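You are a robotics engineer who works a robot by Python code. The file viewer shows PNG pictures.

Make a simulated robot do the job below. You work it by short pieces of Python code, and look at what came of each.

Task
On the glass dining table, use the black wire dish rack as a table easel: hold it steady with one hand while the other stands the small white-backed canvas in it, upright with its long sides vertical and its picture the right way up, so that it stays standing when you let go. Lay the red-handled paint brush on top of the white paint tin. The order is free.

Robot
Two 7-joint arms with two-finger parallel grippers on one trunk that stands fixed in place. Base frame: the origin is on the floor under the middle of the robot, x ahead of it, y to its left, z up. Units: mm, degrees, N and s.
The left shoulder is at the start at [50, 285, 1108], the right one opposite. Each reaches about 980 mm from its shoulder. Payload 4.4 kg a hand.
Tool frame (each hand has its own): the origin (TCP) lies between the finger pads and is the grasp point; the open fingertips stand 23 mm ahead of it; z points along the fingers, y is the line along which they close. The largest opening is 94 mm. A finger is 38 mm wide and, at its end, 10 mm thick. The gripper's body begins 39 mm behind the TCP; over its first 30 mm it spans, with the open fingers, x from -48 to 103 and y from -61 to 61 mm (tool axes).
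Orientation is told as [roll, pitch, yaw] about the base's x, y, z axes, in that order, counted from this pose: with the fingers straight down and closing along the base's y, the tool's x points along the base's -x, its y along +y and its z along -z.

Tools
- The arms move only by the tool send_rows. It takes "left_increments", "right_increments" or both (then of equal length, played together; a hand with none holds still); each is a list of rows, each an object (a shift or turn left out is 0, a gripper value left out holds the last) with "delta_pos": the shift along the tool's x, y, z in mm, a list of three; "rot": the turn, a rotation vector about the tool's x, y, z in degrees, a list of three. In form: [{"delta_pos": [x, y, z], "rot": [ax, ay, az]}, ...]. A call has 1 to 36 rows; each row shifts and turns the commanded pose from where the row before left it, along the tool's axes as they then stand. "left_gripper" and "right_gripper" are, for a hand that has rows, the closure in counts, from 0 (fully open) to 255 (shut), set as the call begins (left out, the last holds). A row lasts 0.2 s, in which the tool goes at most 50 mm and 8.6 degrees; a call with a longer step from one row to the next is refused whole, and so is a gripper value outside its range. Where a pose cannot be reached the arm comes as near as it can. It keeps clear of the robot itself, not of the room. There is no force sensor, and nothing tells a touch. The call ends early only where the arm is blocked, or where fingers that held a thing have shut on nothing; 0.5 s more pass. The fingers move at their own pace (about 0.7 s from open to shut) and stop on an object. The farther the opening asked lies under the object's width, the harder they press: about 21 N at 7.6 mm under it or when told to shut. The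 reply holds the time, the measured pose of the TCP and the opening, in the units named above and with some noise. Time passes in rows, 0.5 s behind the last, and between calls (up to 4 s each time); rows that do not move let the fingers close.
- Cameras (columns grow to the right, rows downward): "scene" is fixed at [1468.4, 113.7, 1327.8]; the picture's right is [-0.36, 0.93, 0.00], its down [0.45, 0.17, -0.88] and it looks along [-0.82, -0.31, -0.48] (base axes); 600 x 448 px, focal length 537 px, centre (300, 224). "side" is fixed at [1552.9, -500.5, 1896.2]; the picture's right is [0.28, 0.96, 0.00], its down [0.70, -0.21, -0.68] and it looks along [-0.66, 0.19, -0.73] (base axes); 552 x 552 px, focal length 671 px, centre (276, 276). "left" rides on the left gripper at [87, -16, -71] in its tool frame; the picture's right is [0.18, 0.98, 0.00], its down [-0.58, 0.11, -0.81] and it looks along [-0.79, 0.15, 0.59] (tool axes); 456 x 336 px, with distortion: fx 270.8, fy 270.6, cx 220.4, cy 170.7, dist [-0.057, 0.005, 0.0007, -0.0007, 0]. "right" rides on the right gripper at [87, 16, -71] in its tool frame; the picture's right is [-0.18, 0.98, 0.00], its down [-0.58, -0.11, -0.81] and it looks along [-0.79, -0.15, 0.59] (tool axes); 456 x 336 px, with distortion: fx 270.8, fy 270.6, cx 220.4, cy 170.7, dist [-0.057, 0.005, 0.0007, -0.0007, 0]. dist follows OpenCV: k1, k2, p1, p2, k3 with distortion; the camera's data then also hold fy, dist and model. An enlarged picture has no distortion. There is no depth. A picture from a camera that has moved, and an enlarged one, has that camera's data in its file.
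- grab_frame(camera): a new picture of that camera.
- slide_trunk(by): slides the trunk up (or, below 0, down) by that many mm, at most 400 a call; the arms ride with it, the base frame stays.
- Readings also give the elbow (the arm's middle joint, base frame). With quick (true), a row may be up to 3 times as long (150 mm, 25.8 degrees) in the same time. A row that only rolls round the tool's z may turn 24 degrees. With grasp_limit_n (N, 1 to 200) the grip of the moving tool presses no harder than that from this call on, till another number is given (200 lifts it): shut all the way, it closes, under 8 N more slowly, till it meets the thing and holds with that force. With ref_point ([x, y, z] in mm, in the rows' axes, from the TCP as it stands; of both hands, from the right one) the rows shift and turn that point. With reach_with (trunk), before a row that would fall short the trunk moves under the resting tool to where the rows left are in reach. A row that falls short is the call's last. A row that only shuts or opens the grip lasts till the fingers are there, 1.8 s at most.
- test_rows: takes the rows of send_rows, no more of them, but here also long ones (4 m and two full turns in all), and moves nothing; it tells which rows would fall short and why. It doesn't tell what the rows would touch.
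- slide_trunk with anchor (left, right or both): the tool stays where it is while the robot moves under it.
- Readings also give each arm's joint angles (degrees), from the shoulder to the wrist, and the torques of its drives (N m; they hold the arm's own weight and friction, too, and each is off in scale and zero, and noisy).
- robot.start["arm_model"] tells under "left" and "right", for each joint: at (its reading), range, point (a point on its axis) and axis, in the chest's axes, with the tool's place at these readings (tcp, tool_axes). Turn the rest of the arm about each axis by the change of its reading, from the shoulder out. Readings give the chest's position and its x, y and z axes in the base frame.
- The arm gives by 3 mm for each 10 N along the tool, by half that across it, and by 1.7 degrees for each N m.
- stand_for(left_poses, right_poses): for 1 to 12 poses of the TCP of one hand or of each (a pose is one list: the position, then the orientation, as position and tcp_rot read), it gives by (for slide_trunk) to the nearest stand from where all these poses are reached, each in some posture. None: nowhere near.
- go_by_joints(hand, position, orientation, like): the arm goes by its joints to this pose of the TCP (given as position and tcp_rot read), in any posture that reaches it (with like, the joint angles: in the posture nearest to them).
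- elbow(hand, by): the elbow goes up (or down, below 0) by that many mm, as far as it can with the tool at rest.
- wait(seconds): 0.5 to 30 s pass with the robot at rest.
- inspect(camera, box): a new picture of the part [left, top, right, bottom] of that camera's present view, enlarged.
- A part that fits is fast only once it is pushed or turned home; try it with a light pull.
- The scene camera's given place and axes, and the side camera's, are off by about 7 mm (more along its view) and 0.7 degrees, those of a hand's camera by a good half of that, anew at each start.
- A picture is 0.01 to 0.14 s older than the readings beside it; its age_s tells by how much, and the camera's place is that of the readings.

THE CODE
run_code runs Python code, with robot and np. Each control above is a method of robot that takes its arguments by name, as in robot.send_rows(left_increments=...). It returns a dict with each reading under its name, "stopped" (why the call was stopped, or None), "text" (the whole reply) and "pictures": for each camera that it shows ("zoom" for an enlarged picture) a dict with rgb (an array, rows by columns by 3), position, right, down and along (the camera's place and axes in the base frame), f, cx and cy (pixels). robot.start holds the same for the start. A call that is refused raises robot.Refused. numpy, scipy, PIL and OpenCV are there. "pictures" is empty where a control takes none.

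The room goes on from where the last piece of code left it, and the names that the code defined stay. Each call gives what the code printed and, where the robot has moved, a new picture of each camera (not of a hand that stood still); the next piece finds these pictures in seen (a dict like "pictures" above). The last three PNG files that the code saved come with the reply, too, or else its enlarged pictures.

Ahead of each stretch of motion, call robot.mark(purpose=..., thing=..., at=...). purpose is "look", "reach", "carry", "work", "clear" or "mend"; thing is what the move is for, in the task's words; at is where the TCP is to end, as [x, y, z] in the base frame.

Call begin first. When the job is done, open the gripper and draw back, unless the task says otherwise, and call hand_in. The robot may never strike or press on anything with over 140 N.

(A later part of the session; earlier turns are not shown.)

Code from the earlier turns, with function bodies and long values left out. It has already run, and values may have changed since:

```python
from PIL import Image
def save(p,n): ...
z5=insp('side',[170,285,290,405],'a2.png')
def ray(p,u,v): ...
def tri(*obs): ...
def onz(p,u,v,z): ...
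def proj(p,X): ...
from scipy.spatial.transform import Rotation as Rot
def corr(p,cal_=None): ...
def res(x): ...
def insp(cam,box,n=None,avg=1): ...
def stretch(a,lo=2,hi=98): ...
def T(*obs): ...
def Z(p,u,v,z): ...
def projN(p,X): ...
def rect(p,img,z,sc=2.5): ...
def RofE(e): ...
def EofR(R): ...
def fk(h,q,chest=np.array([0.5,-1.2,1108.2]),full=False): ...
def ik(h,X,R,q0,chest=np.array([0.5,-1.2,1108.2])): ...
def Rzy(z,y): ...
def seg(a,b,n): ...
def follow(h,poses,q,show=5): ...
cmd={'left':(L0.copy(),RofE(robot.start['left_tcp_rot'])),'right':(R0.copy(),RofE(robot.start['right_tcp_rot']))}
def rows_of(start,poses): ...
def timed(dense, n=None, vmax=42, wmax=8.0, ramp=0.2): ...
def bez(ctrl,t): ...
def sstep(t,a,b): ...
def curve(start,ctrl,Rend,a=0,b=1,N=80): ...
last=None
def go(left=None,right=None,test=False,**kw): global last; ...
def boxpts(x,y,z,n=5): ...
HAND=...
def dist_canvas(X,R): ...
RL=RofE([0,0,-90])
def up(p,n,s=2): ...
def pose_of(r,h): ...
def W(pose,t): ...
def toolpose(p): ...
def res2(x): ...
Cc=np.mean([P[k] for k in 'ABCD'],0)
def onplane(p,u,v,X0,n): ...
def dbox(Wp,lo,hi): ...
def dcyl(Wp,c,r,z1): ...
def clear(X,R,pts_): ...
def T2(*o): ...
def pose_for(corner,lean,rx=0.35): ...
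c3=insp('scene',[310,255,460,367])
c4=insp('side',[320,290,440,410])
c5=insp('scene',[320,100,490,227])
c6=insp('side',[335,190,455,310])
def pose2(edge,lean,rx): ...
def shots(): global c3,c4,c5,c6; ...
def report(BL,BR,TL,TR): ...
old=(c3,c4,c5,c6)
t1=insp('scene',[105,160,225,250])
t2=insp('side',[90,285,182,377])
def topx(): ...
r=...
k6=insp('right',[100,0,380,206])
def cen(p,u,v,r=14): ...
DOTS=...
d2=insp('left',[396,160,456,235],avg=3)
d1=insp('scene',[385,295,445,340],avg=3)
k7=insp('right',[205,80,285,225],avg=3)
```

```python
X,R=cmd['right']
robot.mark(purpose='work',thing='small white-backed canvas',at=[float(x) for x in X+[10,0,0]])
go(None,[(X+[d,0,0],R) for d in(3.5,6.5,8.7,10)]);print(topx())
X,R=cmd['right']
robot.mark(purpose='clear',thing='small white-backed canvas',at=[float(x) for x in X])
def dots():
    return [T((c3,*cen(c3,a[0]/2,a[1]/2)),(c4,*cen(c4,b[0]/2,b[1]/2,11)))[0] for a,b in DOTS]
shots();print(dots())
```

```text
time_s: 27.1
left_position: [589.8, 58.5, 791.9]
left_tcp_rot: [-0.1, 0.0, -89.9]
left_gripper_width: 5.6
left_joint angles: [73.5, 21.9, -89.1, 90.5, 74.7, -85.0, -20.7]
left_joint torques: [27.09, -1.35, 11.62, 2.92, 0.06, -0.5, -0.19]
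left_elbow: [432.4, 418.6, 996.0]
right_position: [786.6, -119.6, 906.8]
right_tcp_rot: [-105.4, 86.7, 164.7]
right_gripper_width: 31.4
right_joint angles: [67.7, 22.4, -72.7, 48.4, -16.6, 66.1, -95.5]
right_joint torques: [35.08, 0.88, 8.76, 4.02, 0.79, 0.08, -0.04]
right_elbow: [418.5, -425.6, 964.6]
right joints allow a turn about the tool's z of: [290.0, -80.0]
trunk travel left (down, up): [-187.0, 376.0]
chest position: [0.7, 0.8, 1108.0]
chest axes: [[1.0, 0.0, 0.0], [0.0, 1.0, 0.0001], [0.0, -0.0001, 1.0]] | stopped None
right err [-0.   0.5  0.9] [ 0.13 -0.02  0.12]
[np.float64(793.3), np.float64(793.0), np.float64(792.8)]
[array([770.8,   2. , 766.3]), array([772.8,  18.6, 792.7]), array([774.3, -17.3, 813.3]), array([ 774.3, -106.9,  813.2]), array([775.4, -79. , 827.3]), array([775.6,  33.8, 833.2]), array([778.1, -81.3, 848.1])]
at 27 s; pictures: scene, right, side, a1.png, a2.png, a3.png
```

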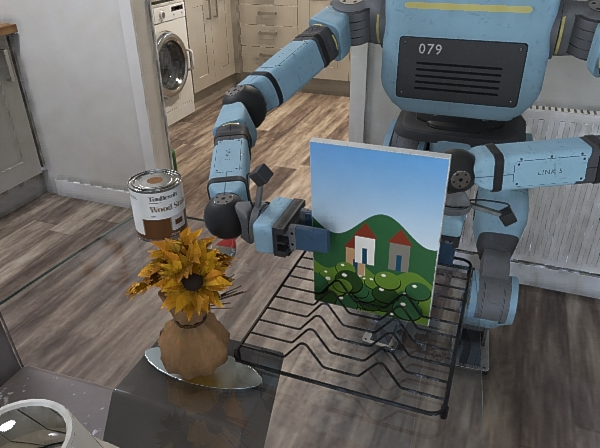

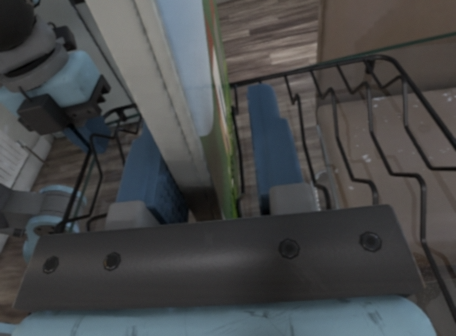

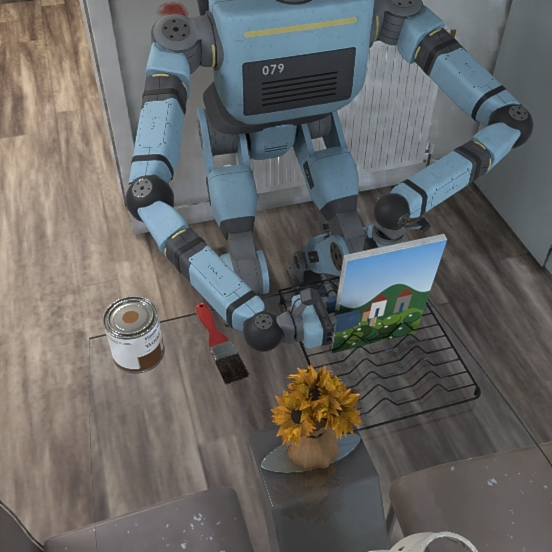

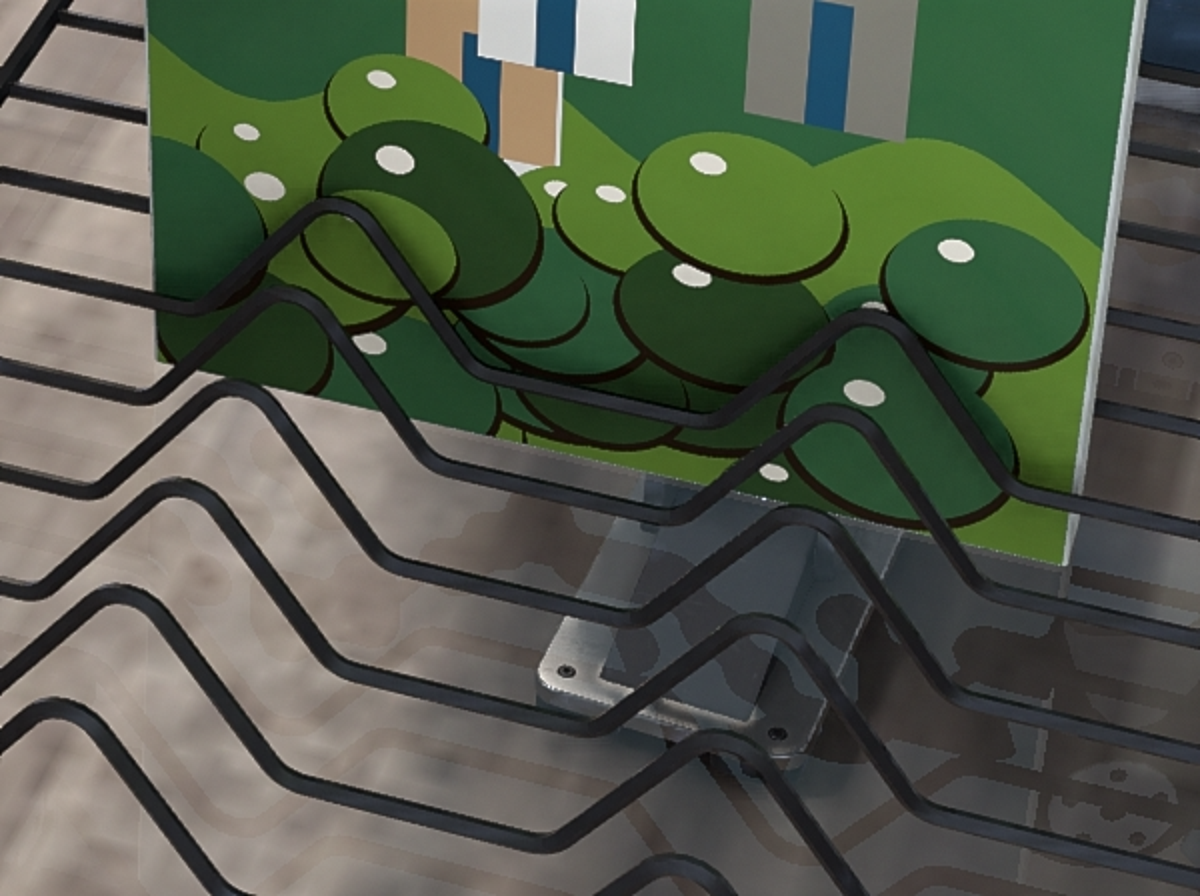

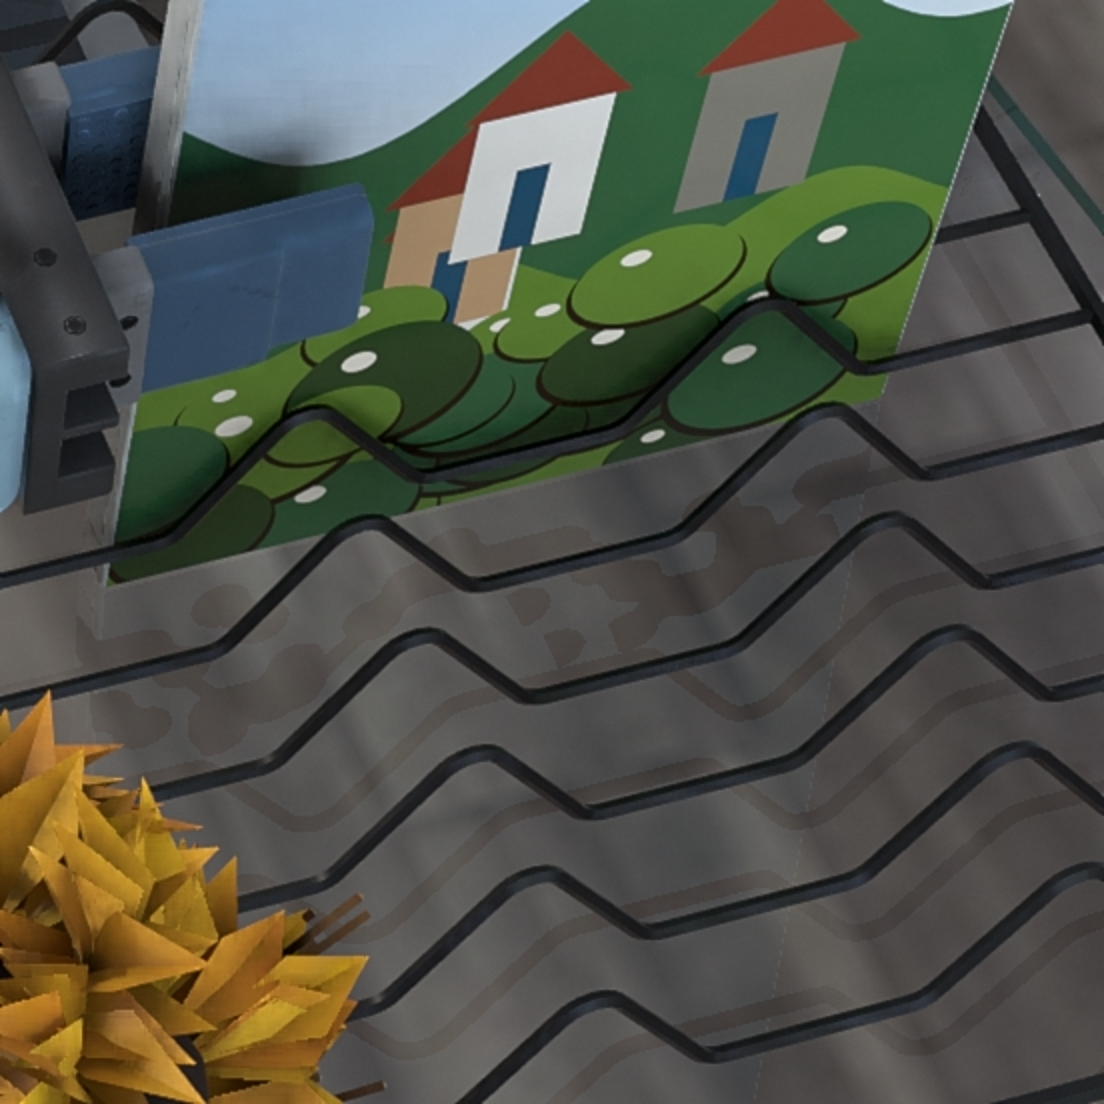

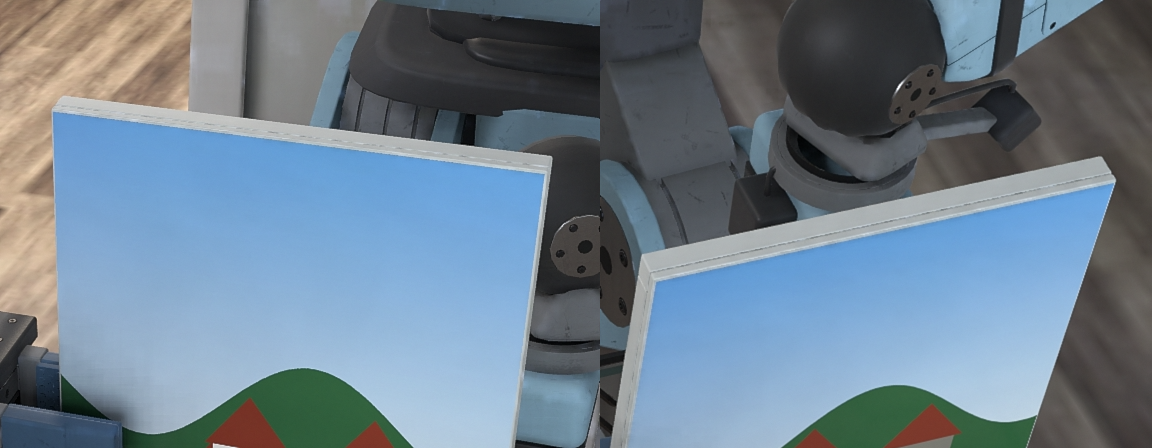

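```python
go(None,[cmd['right']],right_gripper=60);print(topx())
print('tin',T2((t1,499,202),(t2,487,385)),[Z(t2,u/2,v/2,878) for u,v in((154,420),(820,350),(530,135),(440,636))])
for n,(u,v) in dict(end=(135,82),fL=(183,287),fR=(280,256),f2L=(210,345),f2R=(308,312),bL=(256,457),bR=(365,414)).items(): print(n,Z(z5,u,v,771))
qn=np.array(last['right_joint angles'])
for yaw in(7.5,-172.5):
    print(yaw);q=follow('right',seg((cmd['right'][0]+[0,-60,0],cmd['right'][1]),(np.array([705,-348,800.]),RofE([0,0,yaw])),10),qn)
    follow('right',seg((np.array([705,-348,800.]),RofE([0,0,yaw])),(np.array([670,-514,930.]),RofE([0,0,yaw])),5),q)
```

```text
time_s: 27.8
left_position: [589.8, 58.5, 791.9]
left_tcp_rot: [-0.1, 0.0, -89.9]
left_gripper_width: 5.6
left_joint angles: [73.5, 21.9, -89.1, 90.5, 74.7, -85.0, -20.7]
left_joint torques: [27.33, -0.53, 11.46, 2.33, -0.08, -0.29, -0.23]
left_elbow: [432.4, 418.6, 996.0]
right_position: [786.7, -119.6, 906.7]
right_tcp_rot: [-105.3, 86.7, 164.7]
right_gripper_width: 71.3
right_joint angles: [67.7, 22.4, -72.7, 48.4, -16.6, 66.1, -95.5]
right_joint torques: [34.61, 1.33, 9.07, 4.44, 0.82, 0.11, 0.01]
right_elbow: [418.5, -425.6, 964.6]
right joints allow a turn about the tool's z of: [290.0, -80.0]
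trunk travel left (down, up): [-187.0, 376.0]
chest position: [0.8, 0.8, 1108.0]
chest axes: [[1.0, 0.0, -0.0001], [0.0, 1.0, 0.0], [0.0001, 0.0, 1.0]] | stopped None
right err [0.1 0.5 0.8] [ 0.12 -0.02  0.02]
[np.float64(792.8), np.float64(793.0), np.float64(792.8)]
tin (array([ 654.7, -516.4,  875.1]), [0.2, 0.2]) [array([ 649.6, -569.1,  878. ]), array([ 665.4, -463.2,  878. ]), array([ 604.9, -501.5,  878. ]), array([ 707.2, -531.1,  878. ])]
end [ 564.8 -367.4  771. ]
fL [ 691.7 -372.9  771. ]
fR [ 686.9 -326.6  771. ]
f2L [ 726.7 -368.7  771. ]
f2R [ 721.4 -322.3  771. ]
bL [ 790.4 -363.4  771. ]
bR [ 782.1 -312.4  771. ]
7.5
4 [ 746. -264.  853.] [  78.   28.  -88.   44.  -47.   93. -133.] 0.0 elbow [ 424. -463. 1030.]
9 [ 705. -348.  800.] [  85.   41. -103.   75.  -89.   73. -153.] 0.0 elbow [ 378. -548. 1077.]
4 [ 670. -514.  930.] [  96.   58. -101.   79.  -86.   85. -167.] 0.0 elbow [ 289. -632. 1128.]
-172.5
4 [ 746. -264.  853.] [  90.   43. -111.   76.  -40.   36.  -37.] 0.0 elbow [ 370. -559. 1099.]
9 [ 705. -348.  800.] [ 108.   28. -147.   75.  -55.   51.   19.] 0.0 elbow [ 413. -475. 1206.]
4 [ 670. -514.  930.] [ 122.   47. -147.   79.  -60.   65.    6.] 0.0 elbow [ 309. -586. 1250.]
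at 28 s; pictures: scene, right, side, 184_zoom.png
```

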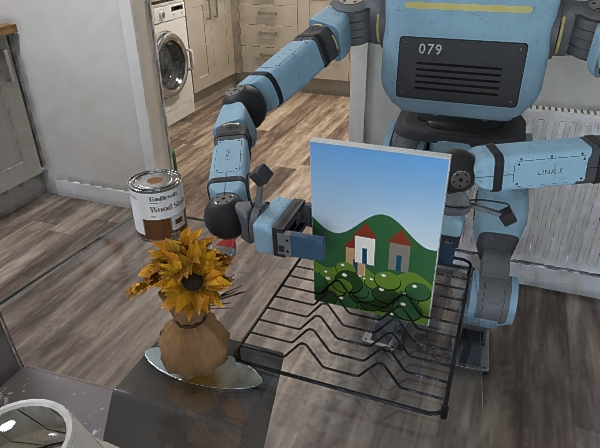

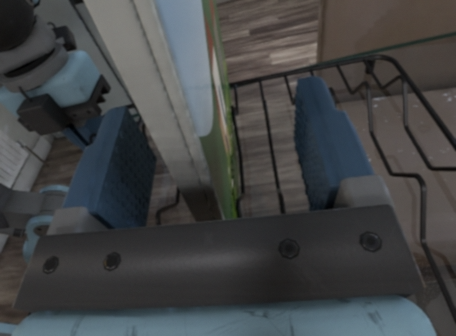

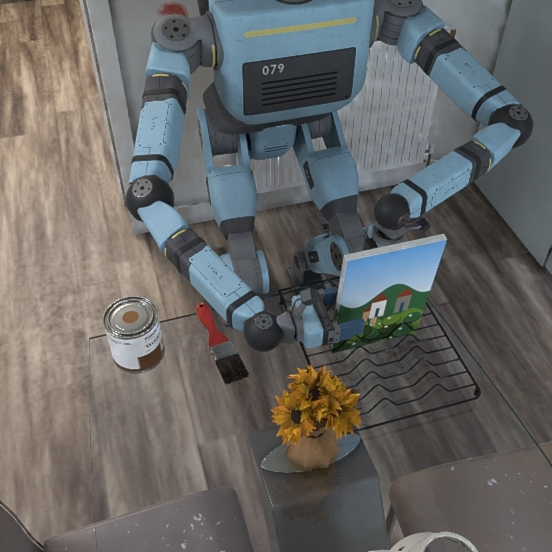

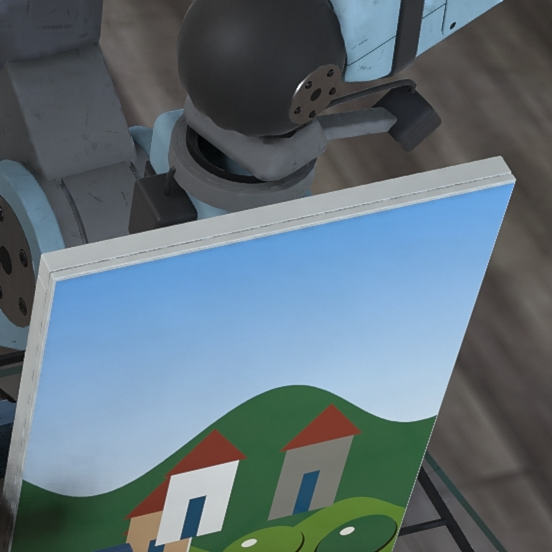

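```python
X,R=cmd['right']
Rb=RofE([0,0,7.5]);Bg=np.array([707.5,-347.7,785.5]);Bh=Bg+[0,0,50]
pr=timed(curve(cmd['right'],[X+[0,-110,0],[745,-300,930],Bh+[0,0,70],Bh],Rb,.12,.92),vmax=40,wmax=8,ramp=.18)
XL,_=cmd['left']
pl=timed(curve(cmd['left'],[XL+[0,0,70],XL+[0,0,120],[545,130,930]],RL),n=len(pr))
for p in pr:
    Wp=HAND@p[1].T+p[0]
    print(p[0].round(),clear(*p,HAND),round(dbox(Wp,[765,-132,759],[790,61,1055])))
go(pl,pr,test=True);
```

```text
[ 787. -125.  906.] [132, 32, 128, 67] 24
[ 786. -139.  906.] [119, 32, 139, 67] 25
[ 784. -162.  907.] [97, 34, 159, 69] 28
[ 779. -194.  909.] [68, 55, 188, 76] 52
[ 773. -219.  911.] [56, 68, 213, 80] 63
[ 768. -234.  912.] [59, 71, 231, 80] 71
[ 764. -247.  912.] [72, 78, 246, 80] 76
[ 760. -258.  912.] [86, 85, 258, 80] 79
[ 755. -267.  912.] [96, 88, 258, 81] 83
[ 752. -276.  912.] [101, 91, 257, 82] 88
[ 748. -284.  911.] [107, 94, 256, 83] 92
[ 744. -291.  910.] [110, 95, 251, 84] 97
[ 740. -298.  908.] [110, 95, 248, 85] 102
[ 736. -305.  906.] [107, 95, 247, 86] 110
[ 732. -311.  903.] [103, 95, 250, 89] 117
[ 729. -317.  900.] [98, 94, 256, 97] 125
[ 725. -323.  896.] [91, 94, 263, 108] 131
[ 721. -329.  891.] [83, 93, 272, 122] 137
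[ 717. -335.  883.] [73, 92, 282, 139] 141
[ 712. -341.  872.] [60, 92, 287, 155] 141
[ 709. -346.  854.] [46, 93, 291, 166] 144
[ 708. -348.  840.] [42, 94, 292, 168] 146
[ 708. -348.  836.] [42, 94, 292, 168] 146
every row is in reach
at 28 s; pictures: scene, side
```

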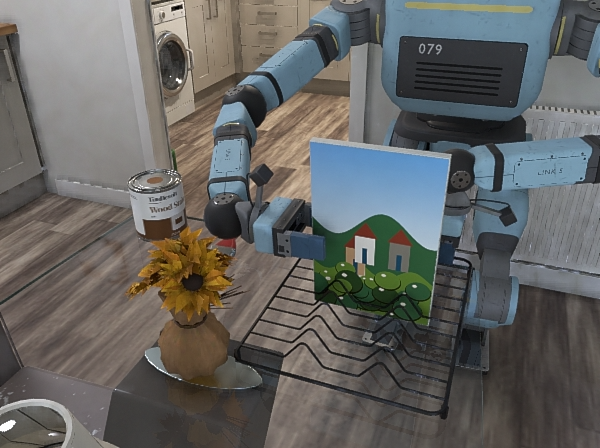

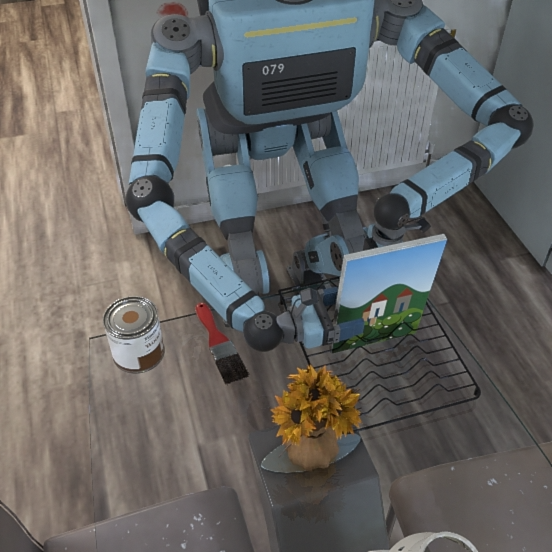

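```python
def armclear(poses,q):
    out=[]
    for Xp,Rp in poses:
        q,e=ik('right',Xp,Rp,q);pp=fk('right',q,full=True)[2]
        line=np.vstack([np.linspace(pp[3],pp[5],30),np.linspace(pp[4],pp[5],30)]);out.append(round(dcyl(line,Cc,54,879)))
    return out,q.round()
print(armclear(pr,qn))
pr=timed(curve(cmd['right'],[X+[0,-85,12],[750,-270,1010],Bh+[0,0,90],Bh],Rb,.08,.9),vmax=40,wmax=8,ramp=.18)
print(armclear(pr,qn))
print([round(dbox(HAND@p[1].T+p[0],[765,-132,759],[790,61,1055])) for p in pr],[clear(*p,HAND)[3] for p in pr],[round(p[0][2]) for p in pr])
pl=timed(curve(cmd['left'],[XL+[0,0,70],XL+[0,0,120],[545,130,930]],RL),n=len(pr))
print(robot.test_rows(left_increments=rows_of(cmd['left'],pl),right_increments=rows_of(cmd['right'],pr))['text'])
```

```text
([114, 106, 93, 77, 77, 84, 95, 106, 118, 130, 142, 152, 162, 170, 178, 184, 188, 190, 188, 183, 168, 157, 153], array([  87.,   42., -100.,   76.,  -89.,   77., -153.]))
([114, 106, 97, 98, 108, 121, 135, 149, 163, 176, 187, 197, 206, 213, 217, 219, 218, 210, 191, 170, 158, 154], array([  87.,   42., -101.,   76.,  -89.,   77., -153.]))
[24, 25, 30, 42, 45, 49, 52, 56, 61, 66, 72, 80, 89, 99, 109, 118, 127, 132, 139, 144, 146, 146] [67, 68, 73, 74, 71, 68, 67, 66, 66, 67, 67, 70, 77, 86, 98, 111, 127, 144, 162, 167, 168, 168] [907, 910, 918, 928, 935, 940, 944, 947, 948, 949, 949, 947, 945, 941, 936, 930, 920, 906, 880, 855, 841, 836]
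every row is in reach
at 28 s; pictures: scene, side
```

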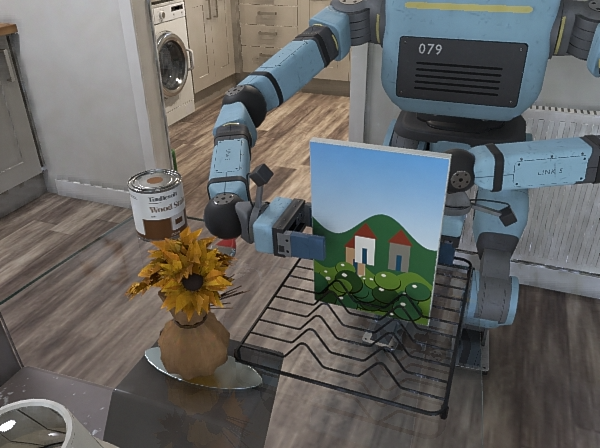

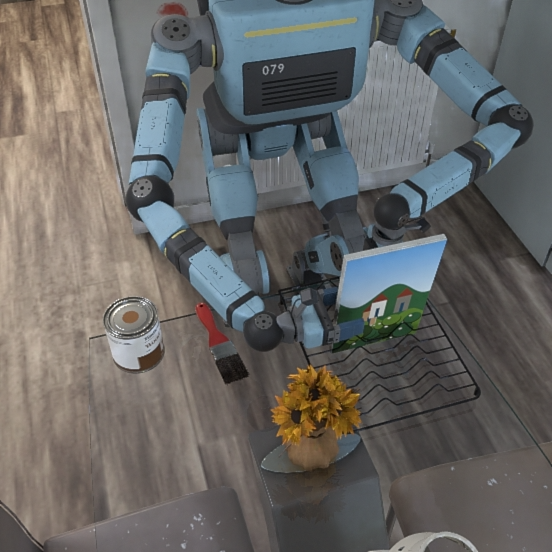

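```python
robot.mark(purpose='clear',thing='black wire dish rack',at=[float(x) for x in XL])
go([cmd['left']],None,left_gripper=197);tx=topx();print(tx)
if abs(tx[1]-793)<8:
    robot.mark(purpose='reach',thing='red-handled paint brush',at=[float(x) for x in Bh])
    go(pl,pr);print(topx())
    b1=insp('right',[90,0,370,206]);up(b1,'a1.png')
    b2=insp('side',[170,270,290,390]);up(b2,'a2.png')
```

```text
time_s: 28.4
left_position: [589.8, 58.6, 791.9]
left_tcp_rot: [-0.1, 0.0, -89.9]
left_gripper_width: 21.5
left_joint angles: [73.4, 21.9, -89.1, 90.5, 74.7, -85.0, -20.7]
left_joint torques: [28.12, -1.39, 12.02, 2.22, -0.14, -0.13, -0.18]
left_elbow: [432.4, 418.6, 996.0]
right_position: [786.6, -119.5, 906.7]
right_tcp_rot: [-105.3, 86.7, 164.7]
right_gripper_width: 71.3
right_joint angles: [67.7, 22.4, -72.7, 48.4, -16.6, 66.1, -95.5]
right_joint torques: [34.42, 1.81, 9.1, 4.46, 0.82, 0.11, -0.02]
right_elbow: [418.5, -425.6, 964.6]
left joints allow a turn about the tool's z of: [150.0, -210.0]
trunk travel left (down, up): [-187.0, 376.0]
chest position: [0.7, 0.8, 1108.0]
chest axes: [[1.0, 0.0, 0.0], [0.0, 1.0, 0.0], [0.0, 0.0, 1.0]] | stopped None
left err [0.3 0.6 0.9] [-0.   0.1  0.1]
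[np.float64(792.8), np.float64(793.0), np.float64(792.8)]
time_s: 33.1
left_position: [546.7, 129.3, 931.4]
left_tcp_rot: [-0.1, 0.0, -89.9]
left_gripper_width: 21.5
left_joint angles: [82.0, 34.0, -82.3, 106.9, 84.7, -95.0, -17.6]
left_joint torques: [26.2, -0.92, 12.35, 0.83, -0.05, -0.3, -0.15]
left_elbow: [404.7, 504.0, 1062.2]
right_position: [707.4, -347.3, 836.9]
right_tcp_rot: [0.1, 0.1, 7.5]
right_gripper_width: 71.3
right_joint angles: [87.1, 41.8, -100.9, 76.0, -88.8, 77.1, -153.2]
right_joint torques: [31.53, 0.33, 11.15, 0.1, -0.06, -0.03, 0.04]
right_elbow: [376.0, -551.0, 1086.9]
left joints allow a turn about the tool's z of: [150.0, -190.0]
right joints allow a turn about the tool's z of: [320.0, -10.0]
trunk travel left (down, up): [-187.0, 376.0]
chest position: [-0.4, -0.1, 1107.5]
chest axes: [[1.0, 0.0, -0.0001], [0.0, 1.0, 0.0], [0.0001, 0.0, 1.0]] | stopped None
left err [ 1.7 -0.7  1.4] [-0.   0.1  0.1]
right err [-0.1  0.4  1.4] [ 0.09  0.11 -0.  ]
[np.float64(792.8), np.float64(793.0), np.float64(792.8)]
at 33 s; pictures: scene, right, left, side, a1.png, a2.png
```

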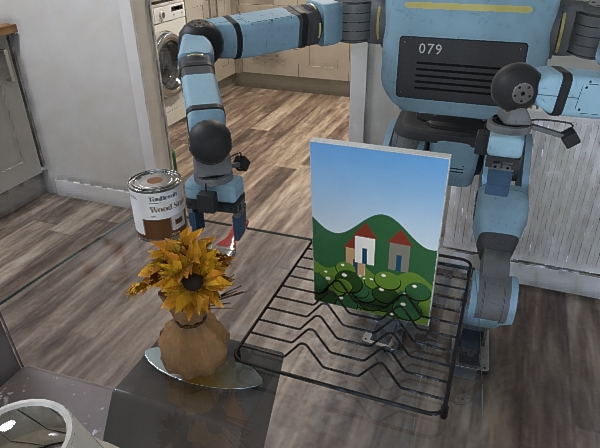

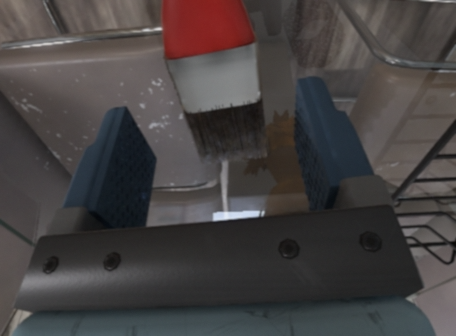

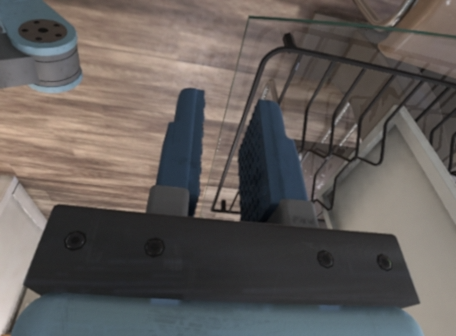

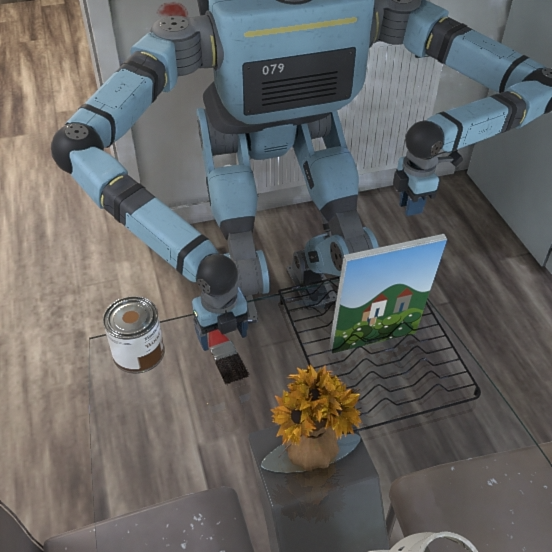

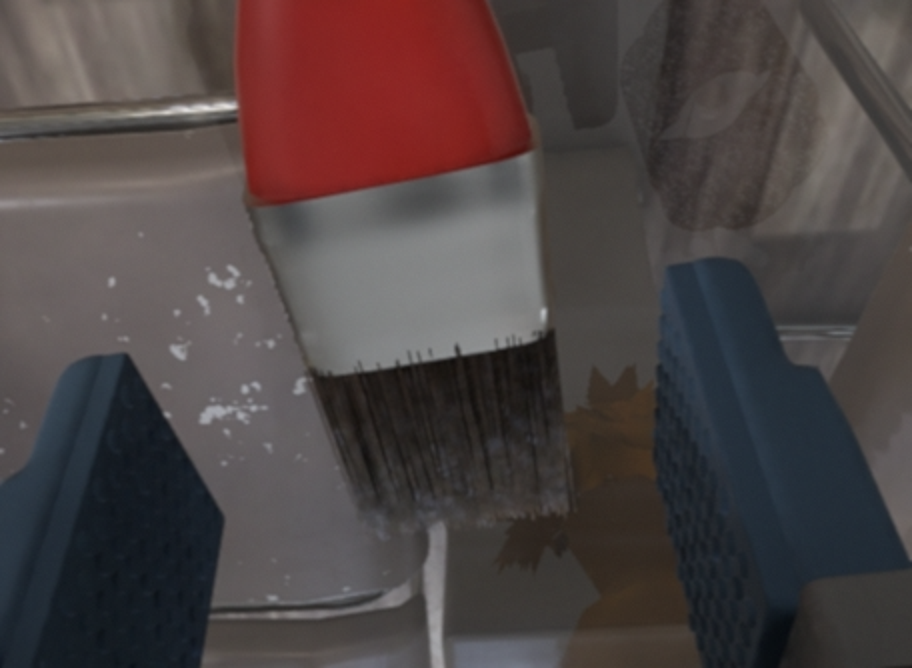

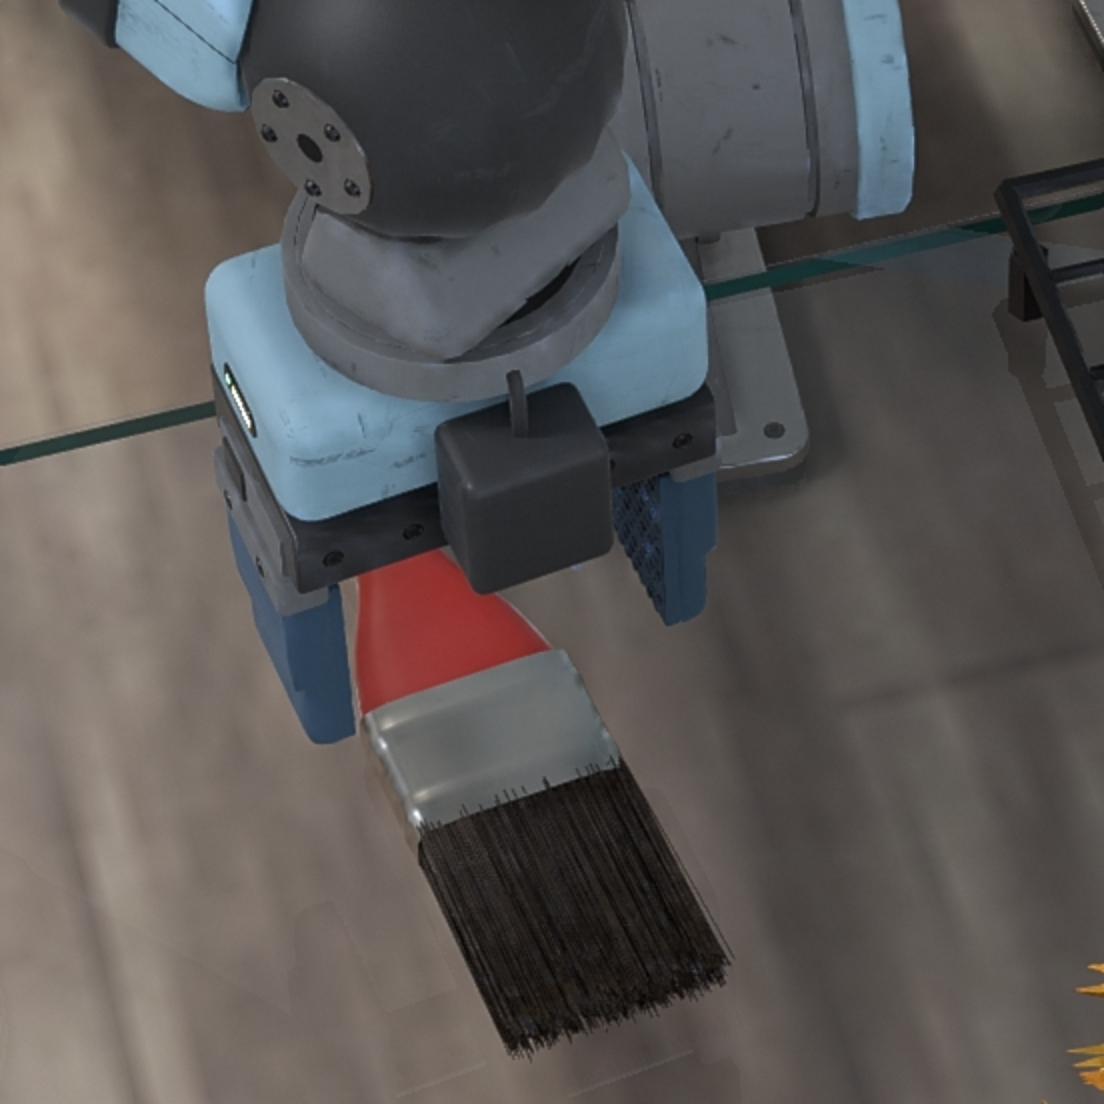

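```python
for a,b in(((250,207),(364,716)),((533,152),(562,650)),((392,184),(462,675)),((458,355),(547,788)),((315,373),(420,832)),((550,330),(622,760))): print(T2((b1,*a),(b2,*b)),Z(b1,a[0]/2,a[1]/2,772))
print([Z(b1,u/2,v/2,768) for u,v in((246,205),(308,370),(537,150),(551,325),(358,510),(572,500))])
```

```text
(array([ 696.5, -373.4,  775.7]), [0.7, 0.7]) [ 698.8 -373.6  772. ]
(array([ 690.2, -326.5,  775.1]), [0.3, 0.3]) [ 691.9 -325.8  772. ]
(array([ 692.8, -349.7,  777.6]), [0.9, 0.9]) [ 696.  -349.1  772. ]
(array([ 728.5, -339.3,  777.1]), [0.5, 0.5]) [ 732.8 -338.7  772. ]
(array([ 731.9, -368.4,  776.3]), [1.2, 1.2]) [ 735.7 -368.1  772. ]
(array([ 724.7, -321.4,  775.7]), [0.2, 0.2]) [ 727.6 -320.6  772. ]
[array([ 700.7, -375.2,  768. ]), array([ 738.2, -370.2,  768. ]), array([ 693.7, -324.7,  768. ]), array([ 729.6, -319.8,  768. ]), array([ 784.4, -364.8,  768. ]), array([ 783.8, -310.7,  768. ])]
at 33 s; pictures: none, as the robot has not moved
```

```python
Bg=np.array([708.5,-348.0,785.8])
robot.mark(purpose='reach',thing='red-handled paint brush',at=[float(x) for x in Bg])
go(None,timed(curve(cmd['right'],[Bg],Rb),vmax=15,ramp=.3));
go(None,[cmd['right']],right_gripper=255);
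b1=insp('right',[90,0,370,206]);up(b1,'a1.png')
b2=insp('side',[170,285,290,405]);up(b2,'a2.png')
```

```text
time_s: 34.6
left_position: [544.3, 130.6, 932.9]
left_tcp_rot: [0.0, -0.1, -89.8]
left_gripper_width: 21.5
left_joint angles: [81.9, 33.9, -82.4, 106.9, 84.6, -94.9, -17.6]
left_joint torques: [25.47, -0.23, 12.07, 1.49, -0.07, -0.33, -0.28]
left_elbow: [404.7, 504.0, 1062.2]
right_position: [708.8, -347.0, 796.2]
right_tcp_rot: [-1.4, -0.6, 7.1]
right_gripper_width: 71.3
right_joint angles: [83.9, 40.4, -101.9, 74.0, -91.6, 73.7, -152.8]
right_joint torques: [18.82, -0.64, 4.83, -0.2, 0.44, -0.77, -0.1]
right_elbow: [380.0, -543.4, 1071.9]
right joints allow a turn about the tool's z of: [320.0, -10.0]
trunk travel left (down, up): [-187.0, 376.0]
chest position: [-2.5, 1.4, 1108.0]
chest axes: [[1.0, 0.0, 0.0027], [0.0, 1.0, -0.0012], [-0.0027, 0.0012, 1.0]] | stopped None
right err [ 0.3  1.  10.4] [-1.31 -0.77 -0.41]
time_s: 35.6
left_position: [544.2, 130.6, 932.9]
left_tcp_rot: [0.0, -0.1, -89.8]
left_gripper_width: 21.5
left_joint angles: [82.0, 34.0, -82.3, 107.0, 84.7, -95.0, -17.5]
left_joint torques: [25.89, -0.21, 12.6, 0.95, -0.11, -0.25, -0.12]
left_elbow: [404.5, 503.5, 1056.9]
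right_position: [710.3, -347.6, 797.1]
right_tcp_rot: [-0.8, -1.3, 7.3]
right_gripper_width: 0.0
right_joint angles: [84.8, 40.7, -103.1, 74.3, -90.5, 72.4, -153.1]
right_joint torques: [17.03, -2.59, 4.4, 2.71, 1.06, -0.37, -0.1]
right_elbow: [377.2, -544.0, 1070.1]
right joints allow a turn about the tool's z of: [320.0, -10.0]
trunk travel left (down, up): [-187.0, 376.0]
chest position: [-1.5, 0.2, 1107.2]
chest axes: [[1.0, 0.0, 0.0024], [0.0, 1.0, -0.001], [-0.0024, 0.001, 1.0]] | stopped None
right err [ 1.8  0.4 11.3] [-0.63 -1.39 -0.21]
at 36 s; pictures: scene, right, side, a1.png, a2.png
```

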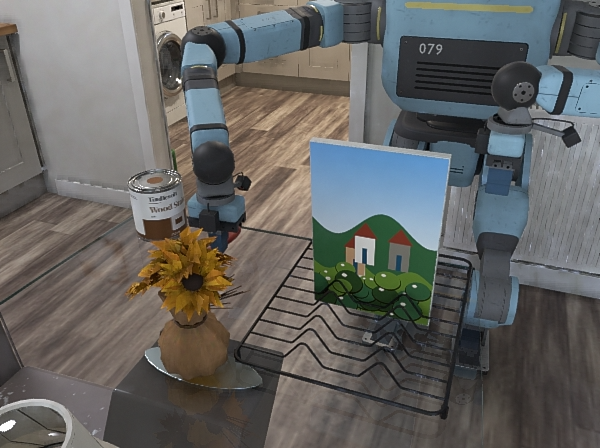

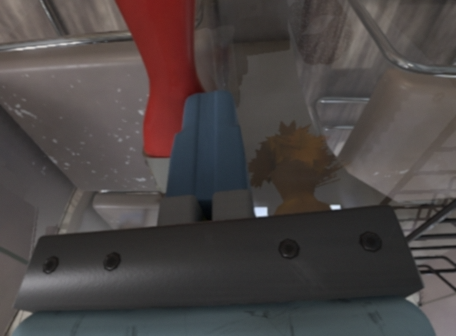

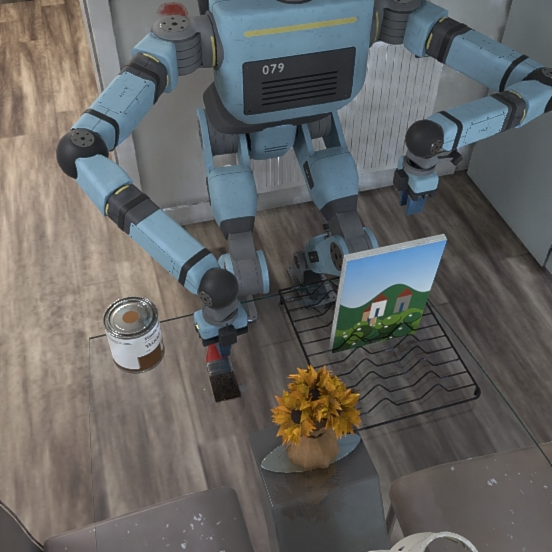

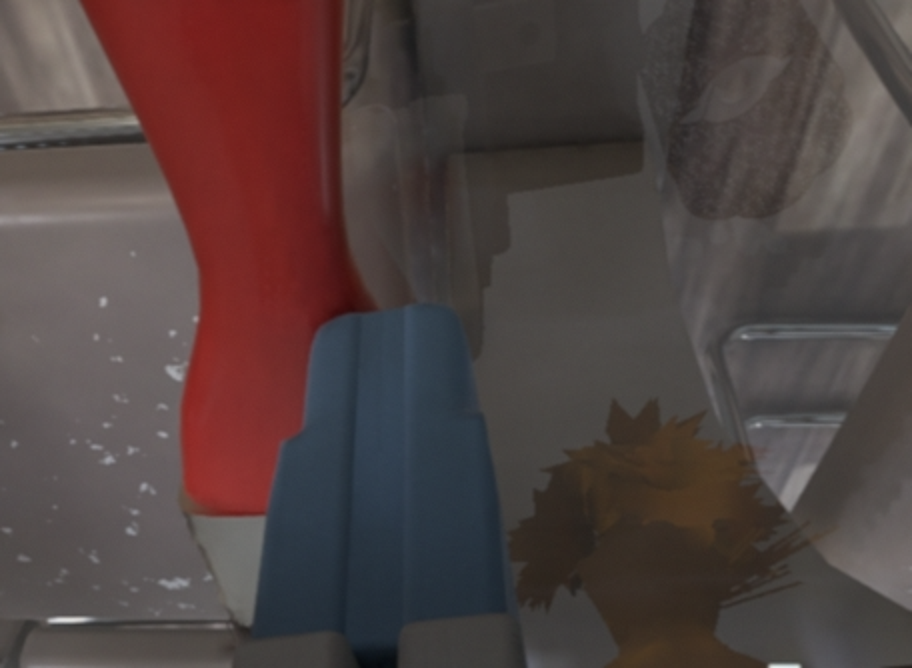

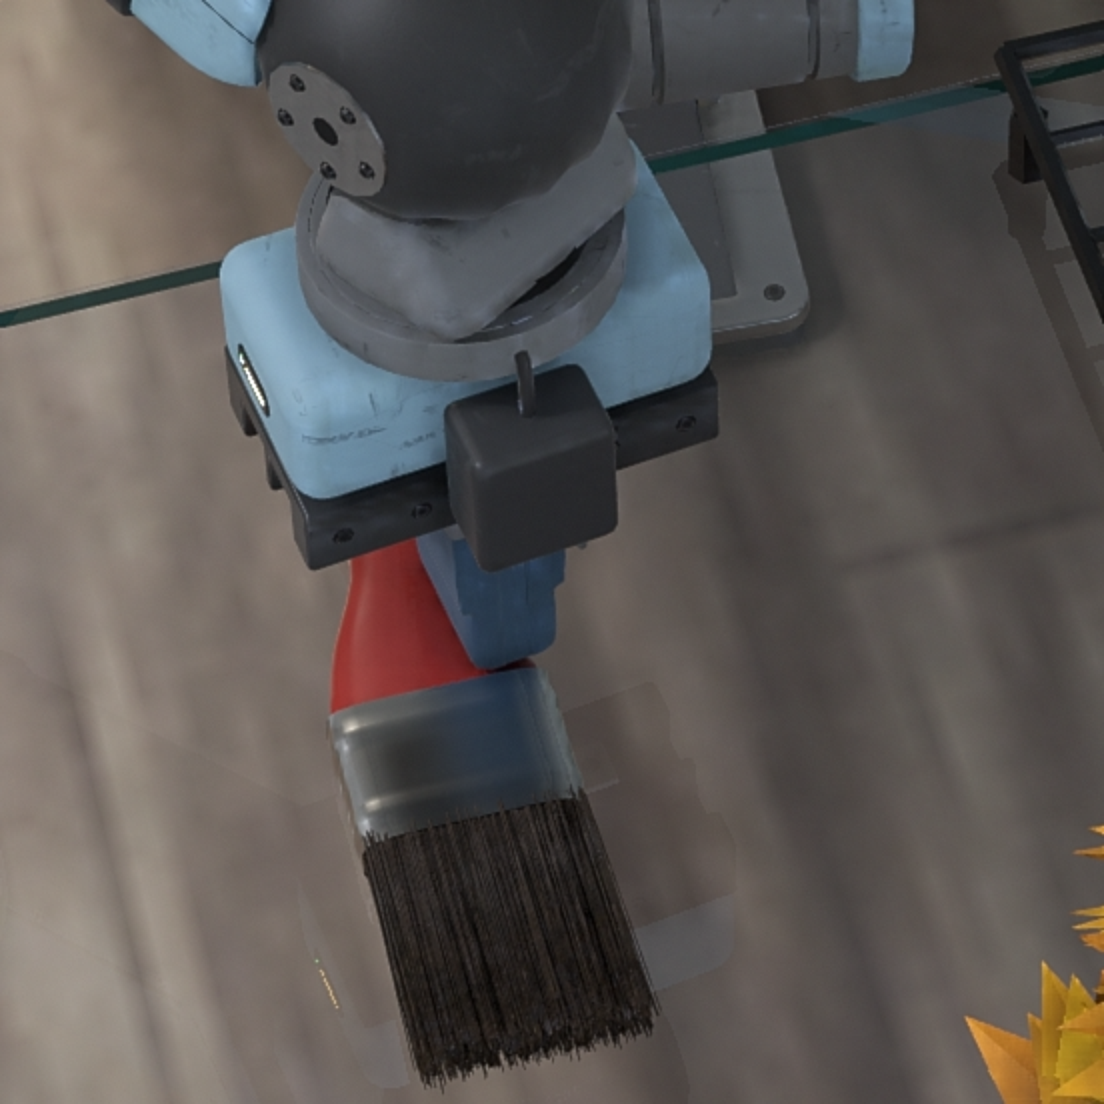

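```python
Xm,Rm=pose_of(last,'right');tip=W((Xm,Rm),[18.3,0,22.6]);print('tip',tip,proj(corr(b1),tip)*2)
for zt in(756,759,762,765,768,771): print(zt,(proj(corr(b1),[tip[0],tip[1],2*zt-tip[2]])*2).round())
print(T2((b1,190,514),(b2,332,716)),[Z(b2,u/2,v/2,776) for u,v in((332,716),(541,668),(367,842),(582,792))],[Z(b2,u/2,v/2,772) for u,v in((420,1080),(657,1020))])
e1=insp('right',[60,0,330,199],avg=2);up(e1,'a1.png')
e2=insp('scene',[170,185,270,260]);up(e2,'a2.png')
e3=insp('left',[130,170,290,288]);up(e3,'a3.png')
print(topx())
```

```text
tip [ 692.70162658 -350.17252748  774.09284122] [390.04173077 312.16406421]
756 [396. 163.]
759 [395. 185.]
762 [394. 207.]
765 [393. 231.]
768 [392. 256.]
771 [391. 283.]
(array([ 731.8, -388.7,  775.6]), [0.8, 0.8]) [array([ 731.7, -389.5,  776. ]), array([ 732.1, -342.1,  776. ]), array([ 766.7, -389.6,  776. ]), array([ 767.2, -341.7,  776. ])] [array([ 826.3, -392.1,  772. ]), array([ 826.1, -340.4,  772. ])]
[np.float64(792.8), np.float64(793.0), np.float64(792.8)]
at 36 s; pictures: a1.png, a2.png, a3.png
```

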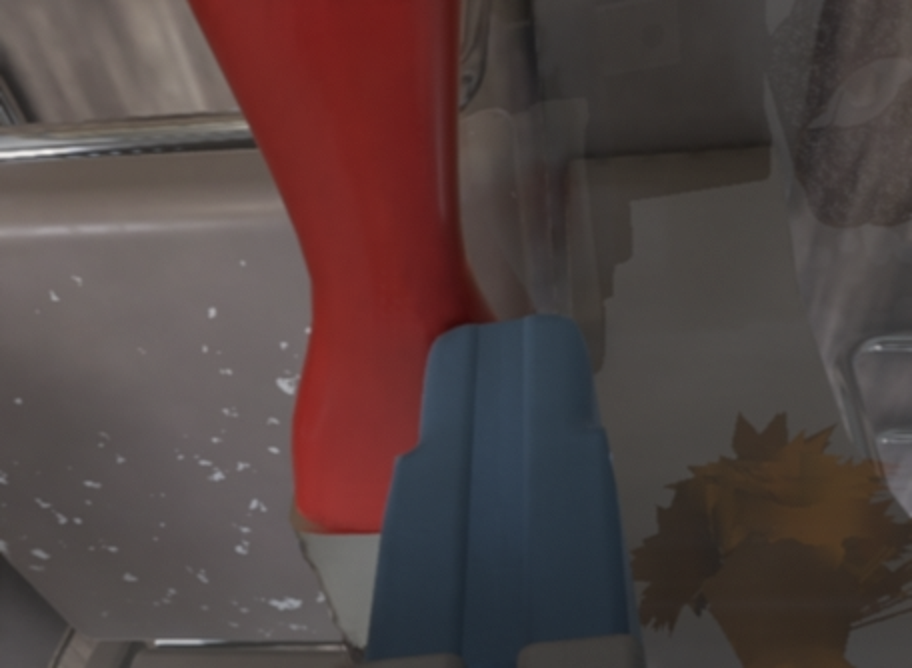

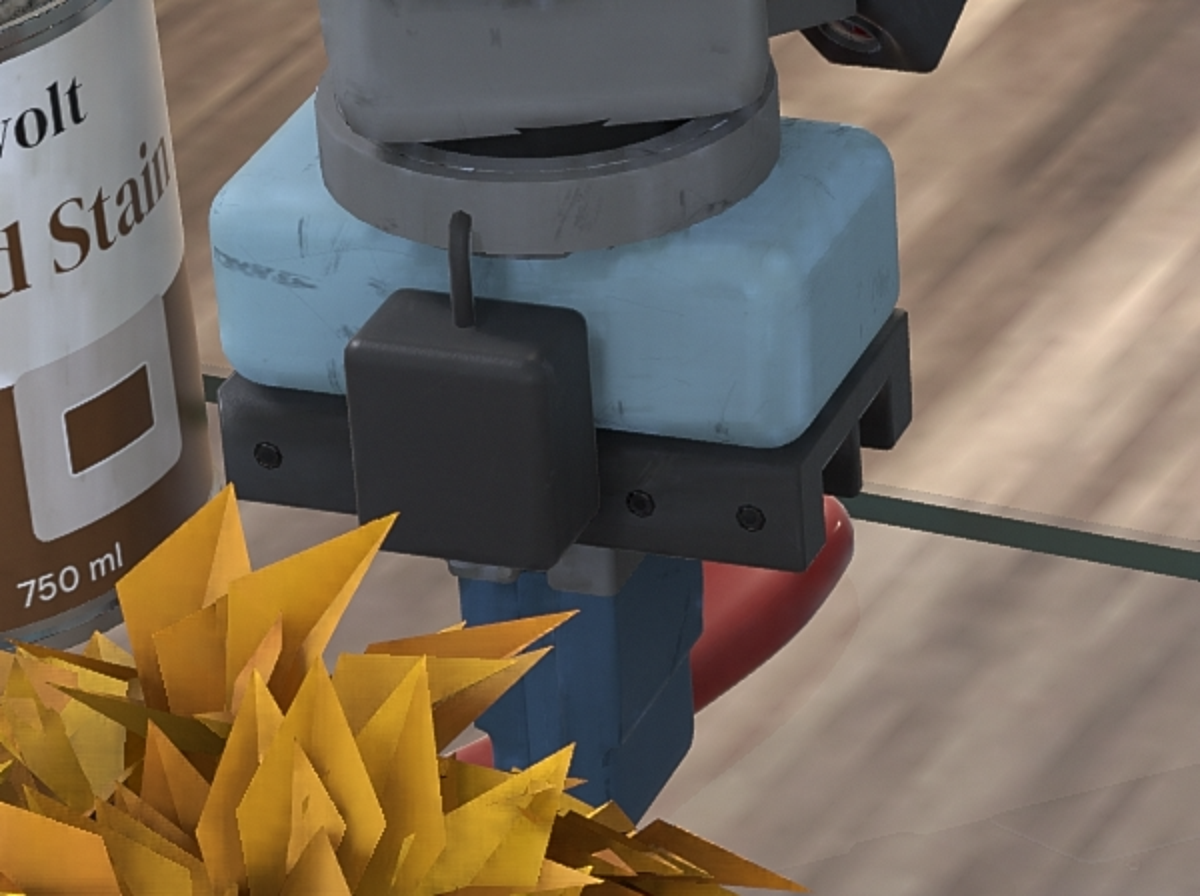

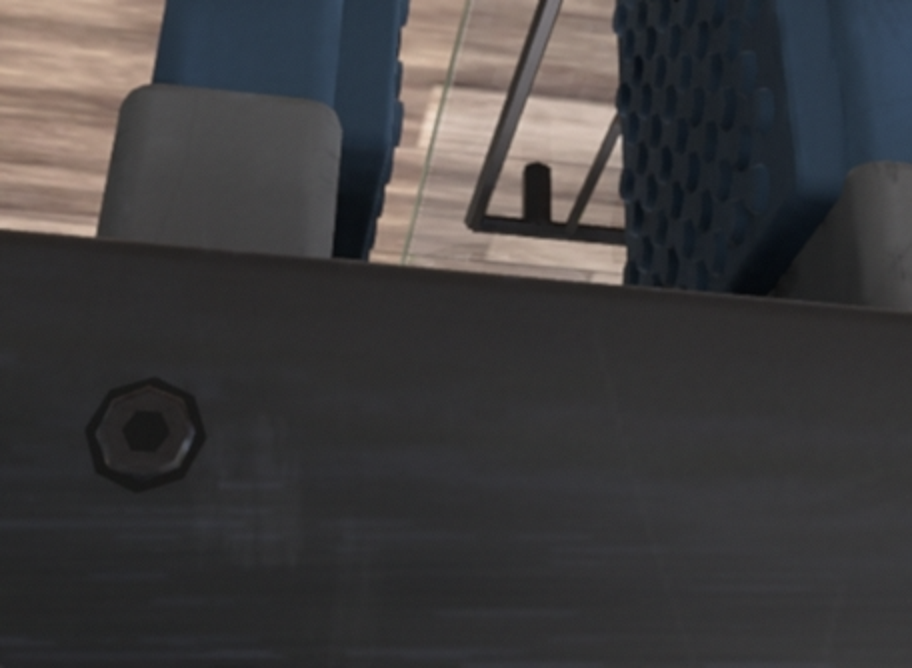

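```python
import os,glob
fs=sorted(glob.glob('**/*',recursive=True),key=os.path.getmtime)[-40:];print(os.getcwd(),fs)
print(last.keys(), list(last['pictures']))
```

```text
/workdir/runs/start0 ['pics/125_scene.json', 'pics/095_scene.json', 'pics/054_zoom.png', 'pics/182_side.json', 'pics/162_scene.png', 'pics/161_zoom.json', 'pics/182_scene.json', 'pics/202_zoom.png', 'pics/134_left.png', 'pics/019_zoom.png', 'pics/072_right.png', 'pics/144_zoom.png', 'pics/026_zoom.png', 'pics/146_zoom.png', 'pics/005_zoom.json', 'pics/185_scene.png', 'pics/015_zoom.png', 'pics/187_right.png', 'pics/124_zoom.png', 'pics/178_zoom.png', 'pics/001_scene.json', 'pics/125_left.png', 'pics/119_left.json', 'pics/068_zoom.json', 'pics/134_right.png', 'pics/000_right.json', 'pics/000_side.png', 'pics/134_left.json', 'pics/182_side.png', 'pics/086_zoom.png', 'pics/201_right.json', 'pics/131_zoom.json', 'pics/031_zoom.png', 'pics/085_scene.json', 'pics/123_zoom.png', 'printed.txt', 'a1.png', 'a2.png', 'a3.png', 'pics']
dict_keys(['stopped', 'text', 'time_s', 'left_position', 'left_tcp_rot', 'left_gripper_width', 'left_joint angles', 'left_joint torques', 'left_elbow', 'right_position', 'right_tcp_rot', 'right_gripper_width', 'right_joint angles', 'right_joint torques', 'right_elbow', "right joints allow a turn about the tool's z of", 'trunk travel left (down, up)', 'chest position', 'chest axes', 'pictures']) []
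at 36 s; pictures: none, as the robot has not moved
```

```python
print(sorted(f for f in os.listdir('pics') if f.endswith('png'))[-26:])
```

```text
['187_right.png', '187_scene.png', '187_side.png', '189_left.png', '189_right.png', '189_scene.png', '189_side.png', '191_zoom.png', '193_zoom.png', '194_zoom.png', '195_zoom.png', '196_left.png', '196_right.png', '196_scene.png', '196_side.png', '199_zoom.png', '200_zoom.png', '201_left.png', '201_right.png', '201_scene.png', '201_side.png', '202_zoom.png', '203_zoom.png', '204_zoom.png', '205_zoom.png', '206_zoom.png']
at 36 s; pictures: none, as the robot has not moved
```

```python
def jac(h,q):
    X0,R0_=fk(h,q);J=np.zeros((6,7))
    for i in range(7):
        d=np.array(q,float);d[i]+=.01;X1,R1_=fk(h,d);J[:3,i]=(X1-X0)/1000/np.radians(.01);J[3:,i]=Rot.from_matrix(R1_@np.linalg.inv(R0_)).as_rotvec()/np.radians(.01)
    return J
free=np.array([31.53,0.33,11.15,0.1,-0.06,-0.03,0.04]);w=1/np.array([1.2,1.2,.6,.6,.1,.1,.08])
for q,t in(([83.9,40.4,-101.9,74.0,-91.6,73.7,-152.8],[18.82,-0.64,4.83,-0.2,0.44,-0.77,-0.1]),([84.8,40.7,-103.1,74.3,-90.5,72.4,-153.1],[17.03,-2.59,4.4,2.71,1.06,-0.37,-0.1])):
    J=jac('right',q);F=np.linalg.lstsq(-J.T*w[:,None],(np.array(t)-free)*w,rcond=None)[0];print(F.round(2),'offset mm',(-F[4]/F[2]*1000).round(),(F[3]/F[2]*1000).round(),fk('right',q)[0].round(1))
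print(fk('right',[87.1,41.8,-100.9,76.0,-88.8,77.1,-153.2])[0])
e4=insp('side',[185,335,265,415],avg=4)
Image.fromarray(stretch(e4['rgbf'],5,90)).resize((1104,1104),Image.BICUBIC).save('a1.png')
Image.fromarray(stretch(e1['rgbf'],10,85)).resize((1368,1002),Image.BICUBIC).save('a2.png')
```

```text
[-4.35 -0.58 20.25 -0.72 -0.38 -0.14] offset mm 19.0 -35.0 [ 711.2 -348.6  793.2]
[ 2.32 -4.15 20.07 -0.5   0.03 -0.15] offset mm -2.0 -25.0 [ 711.8 -349.6  795.5]
[ 709.03170984 -348.08149493  836.55555302]
at 36 s; pictures: a1.png, a2.png
```

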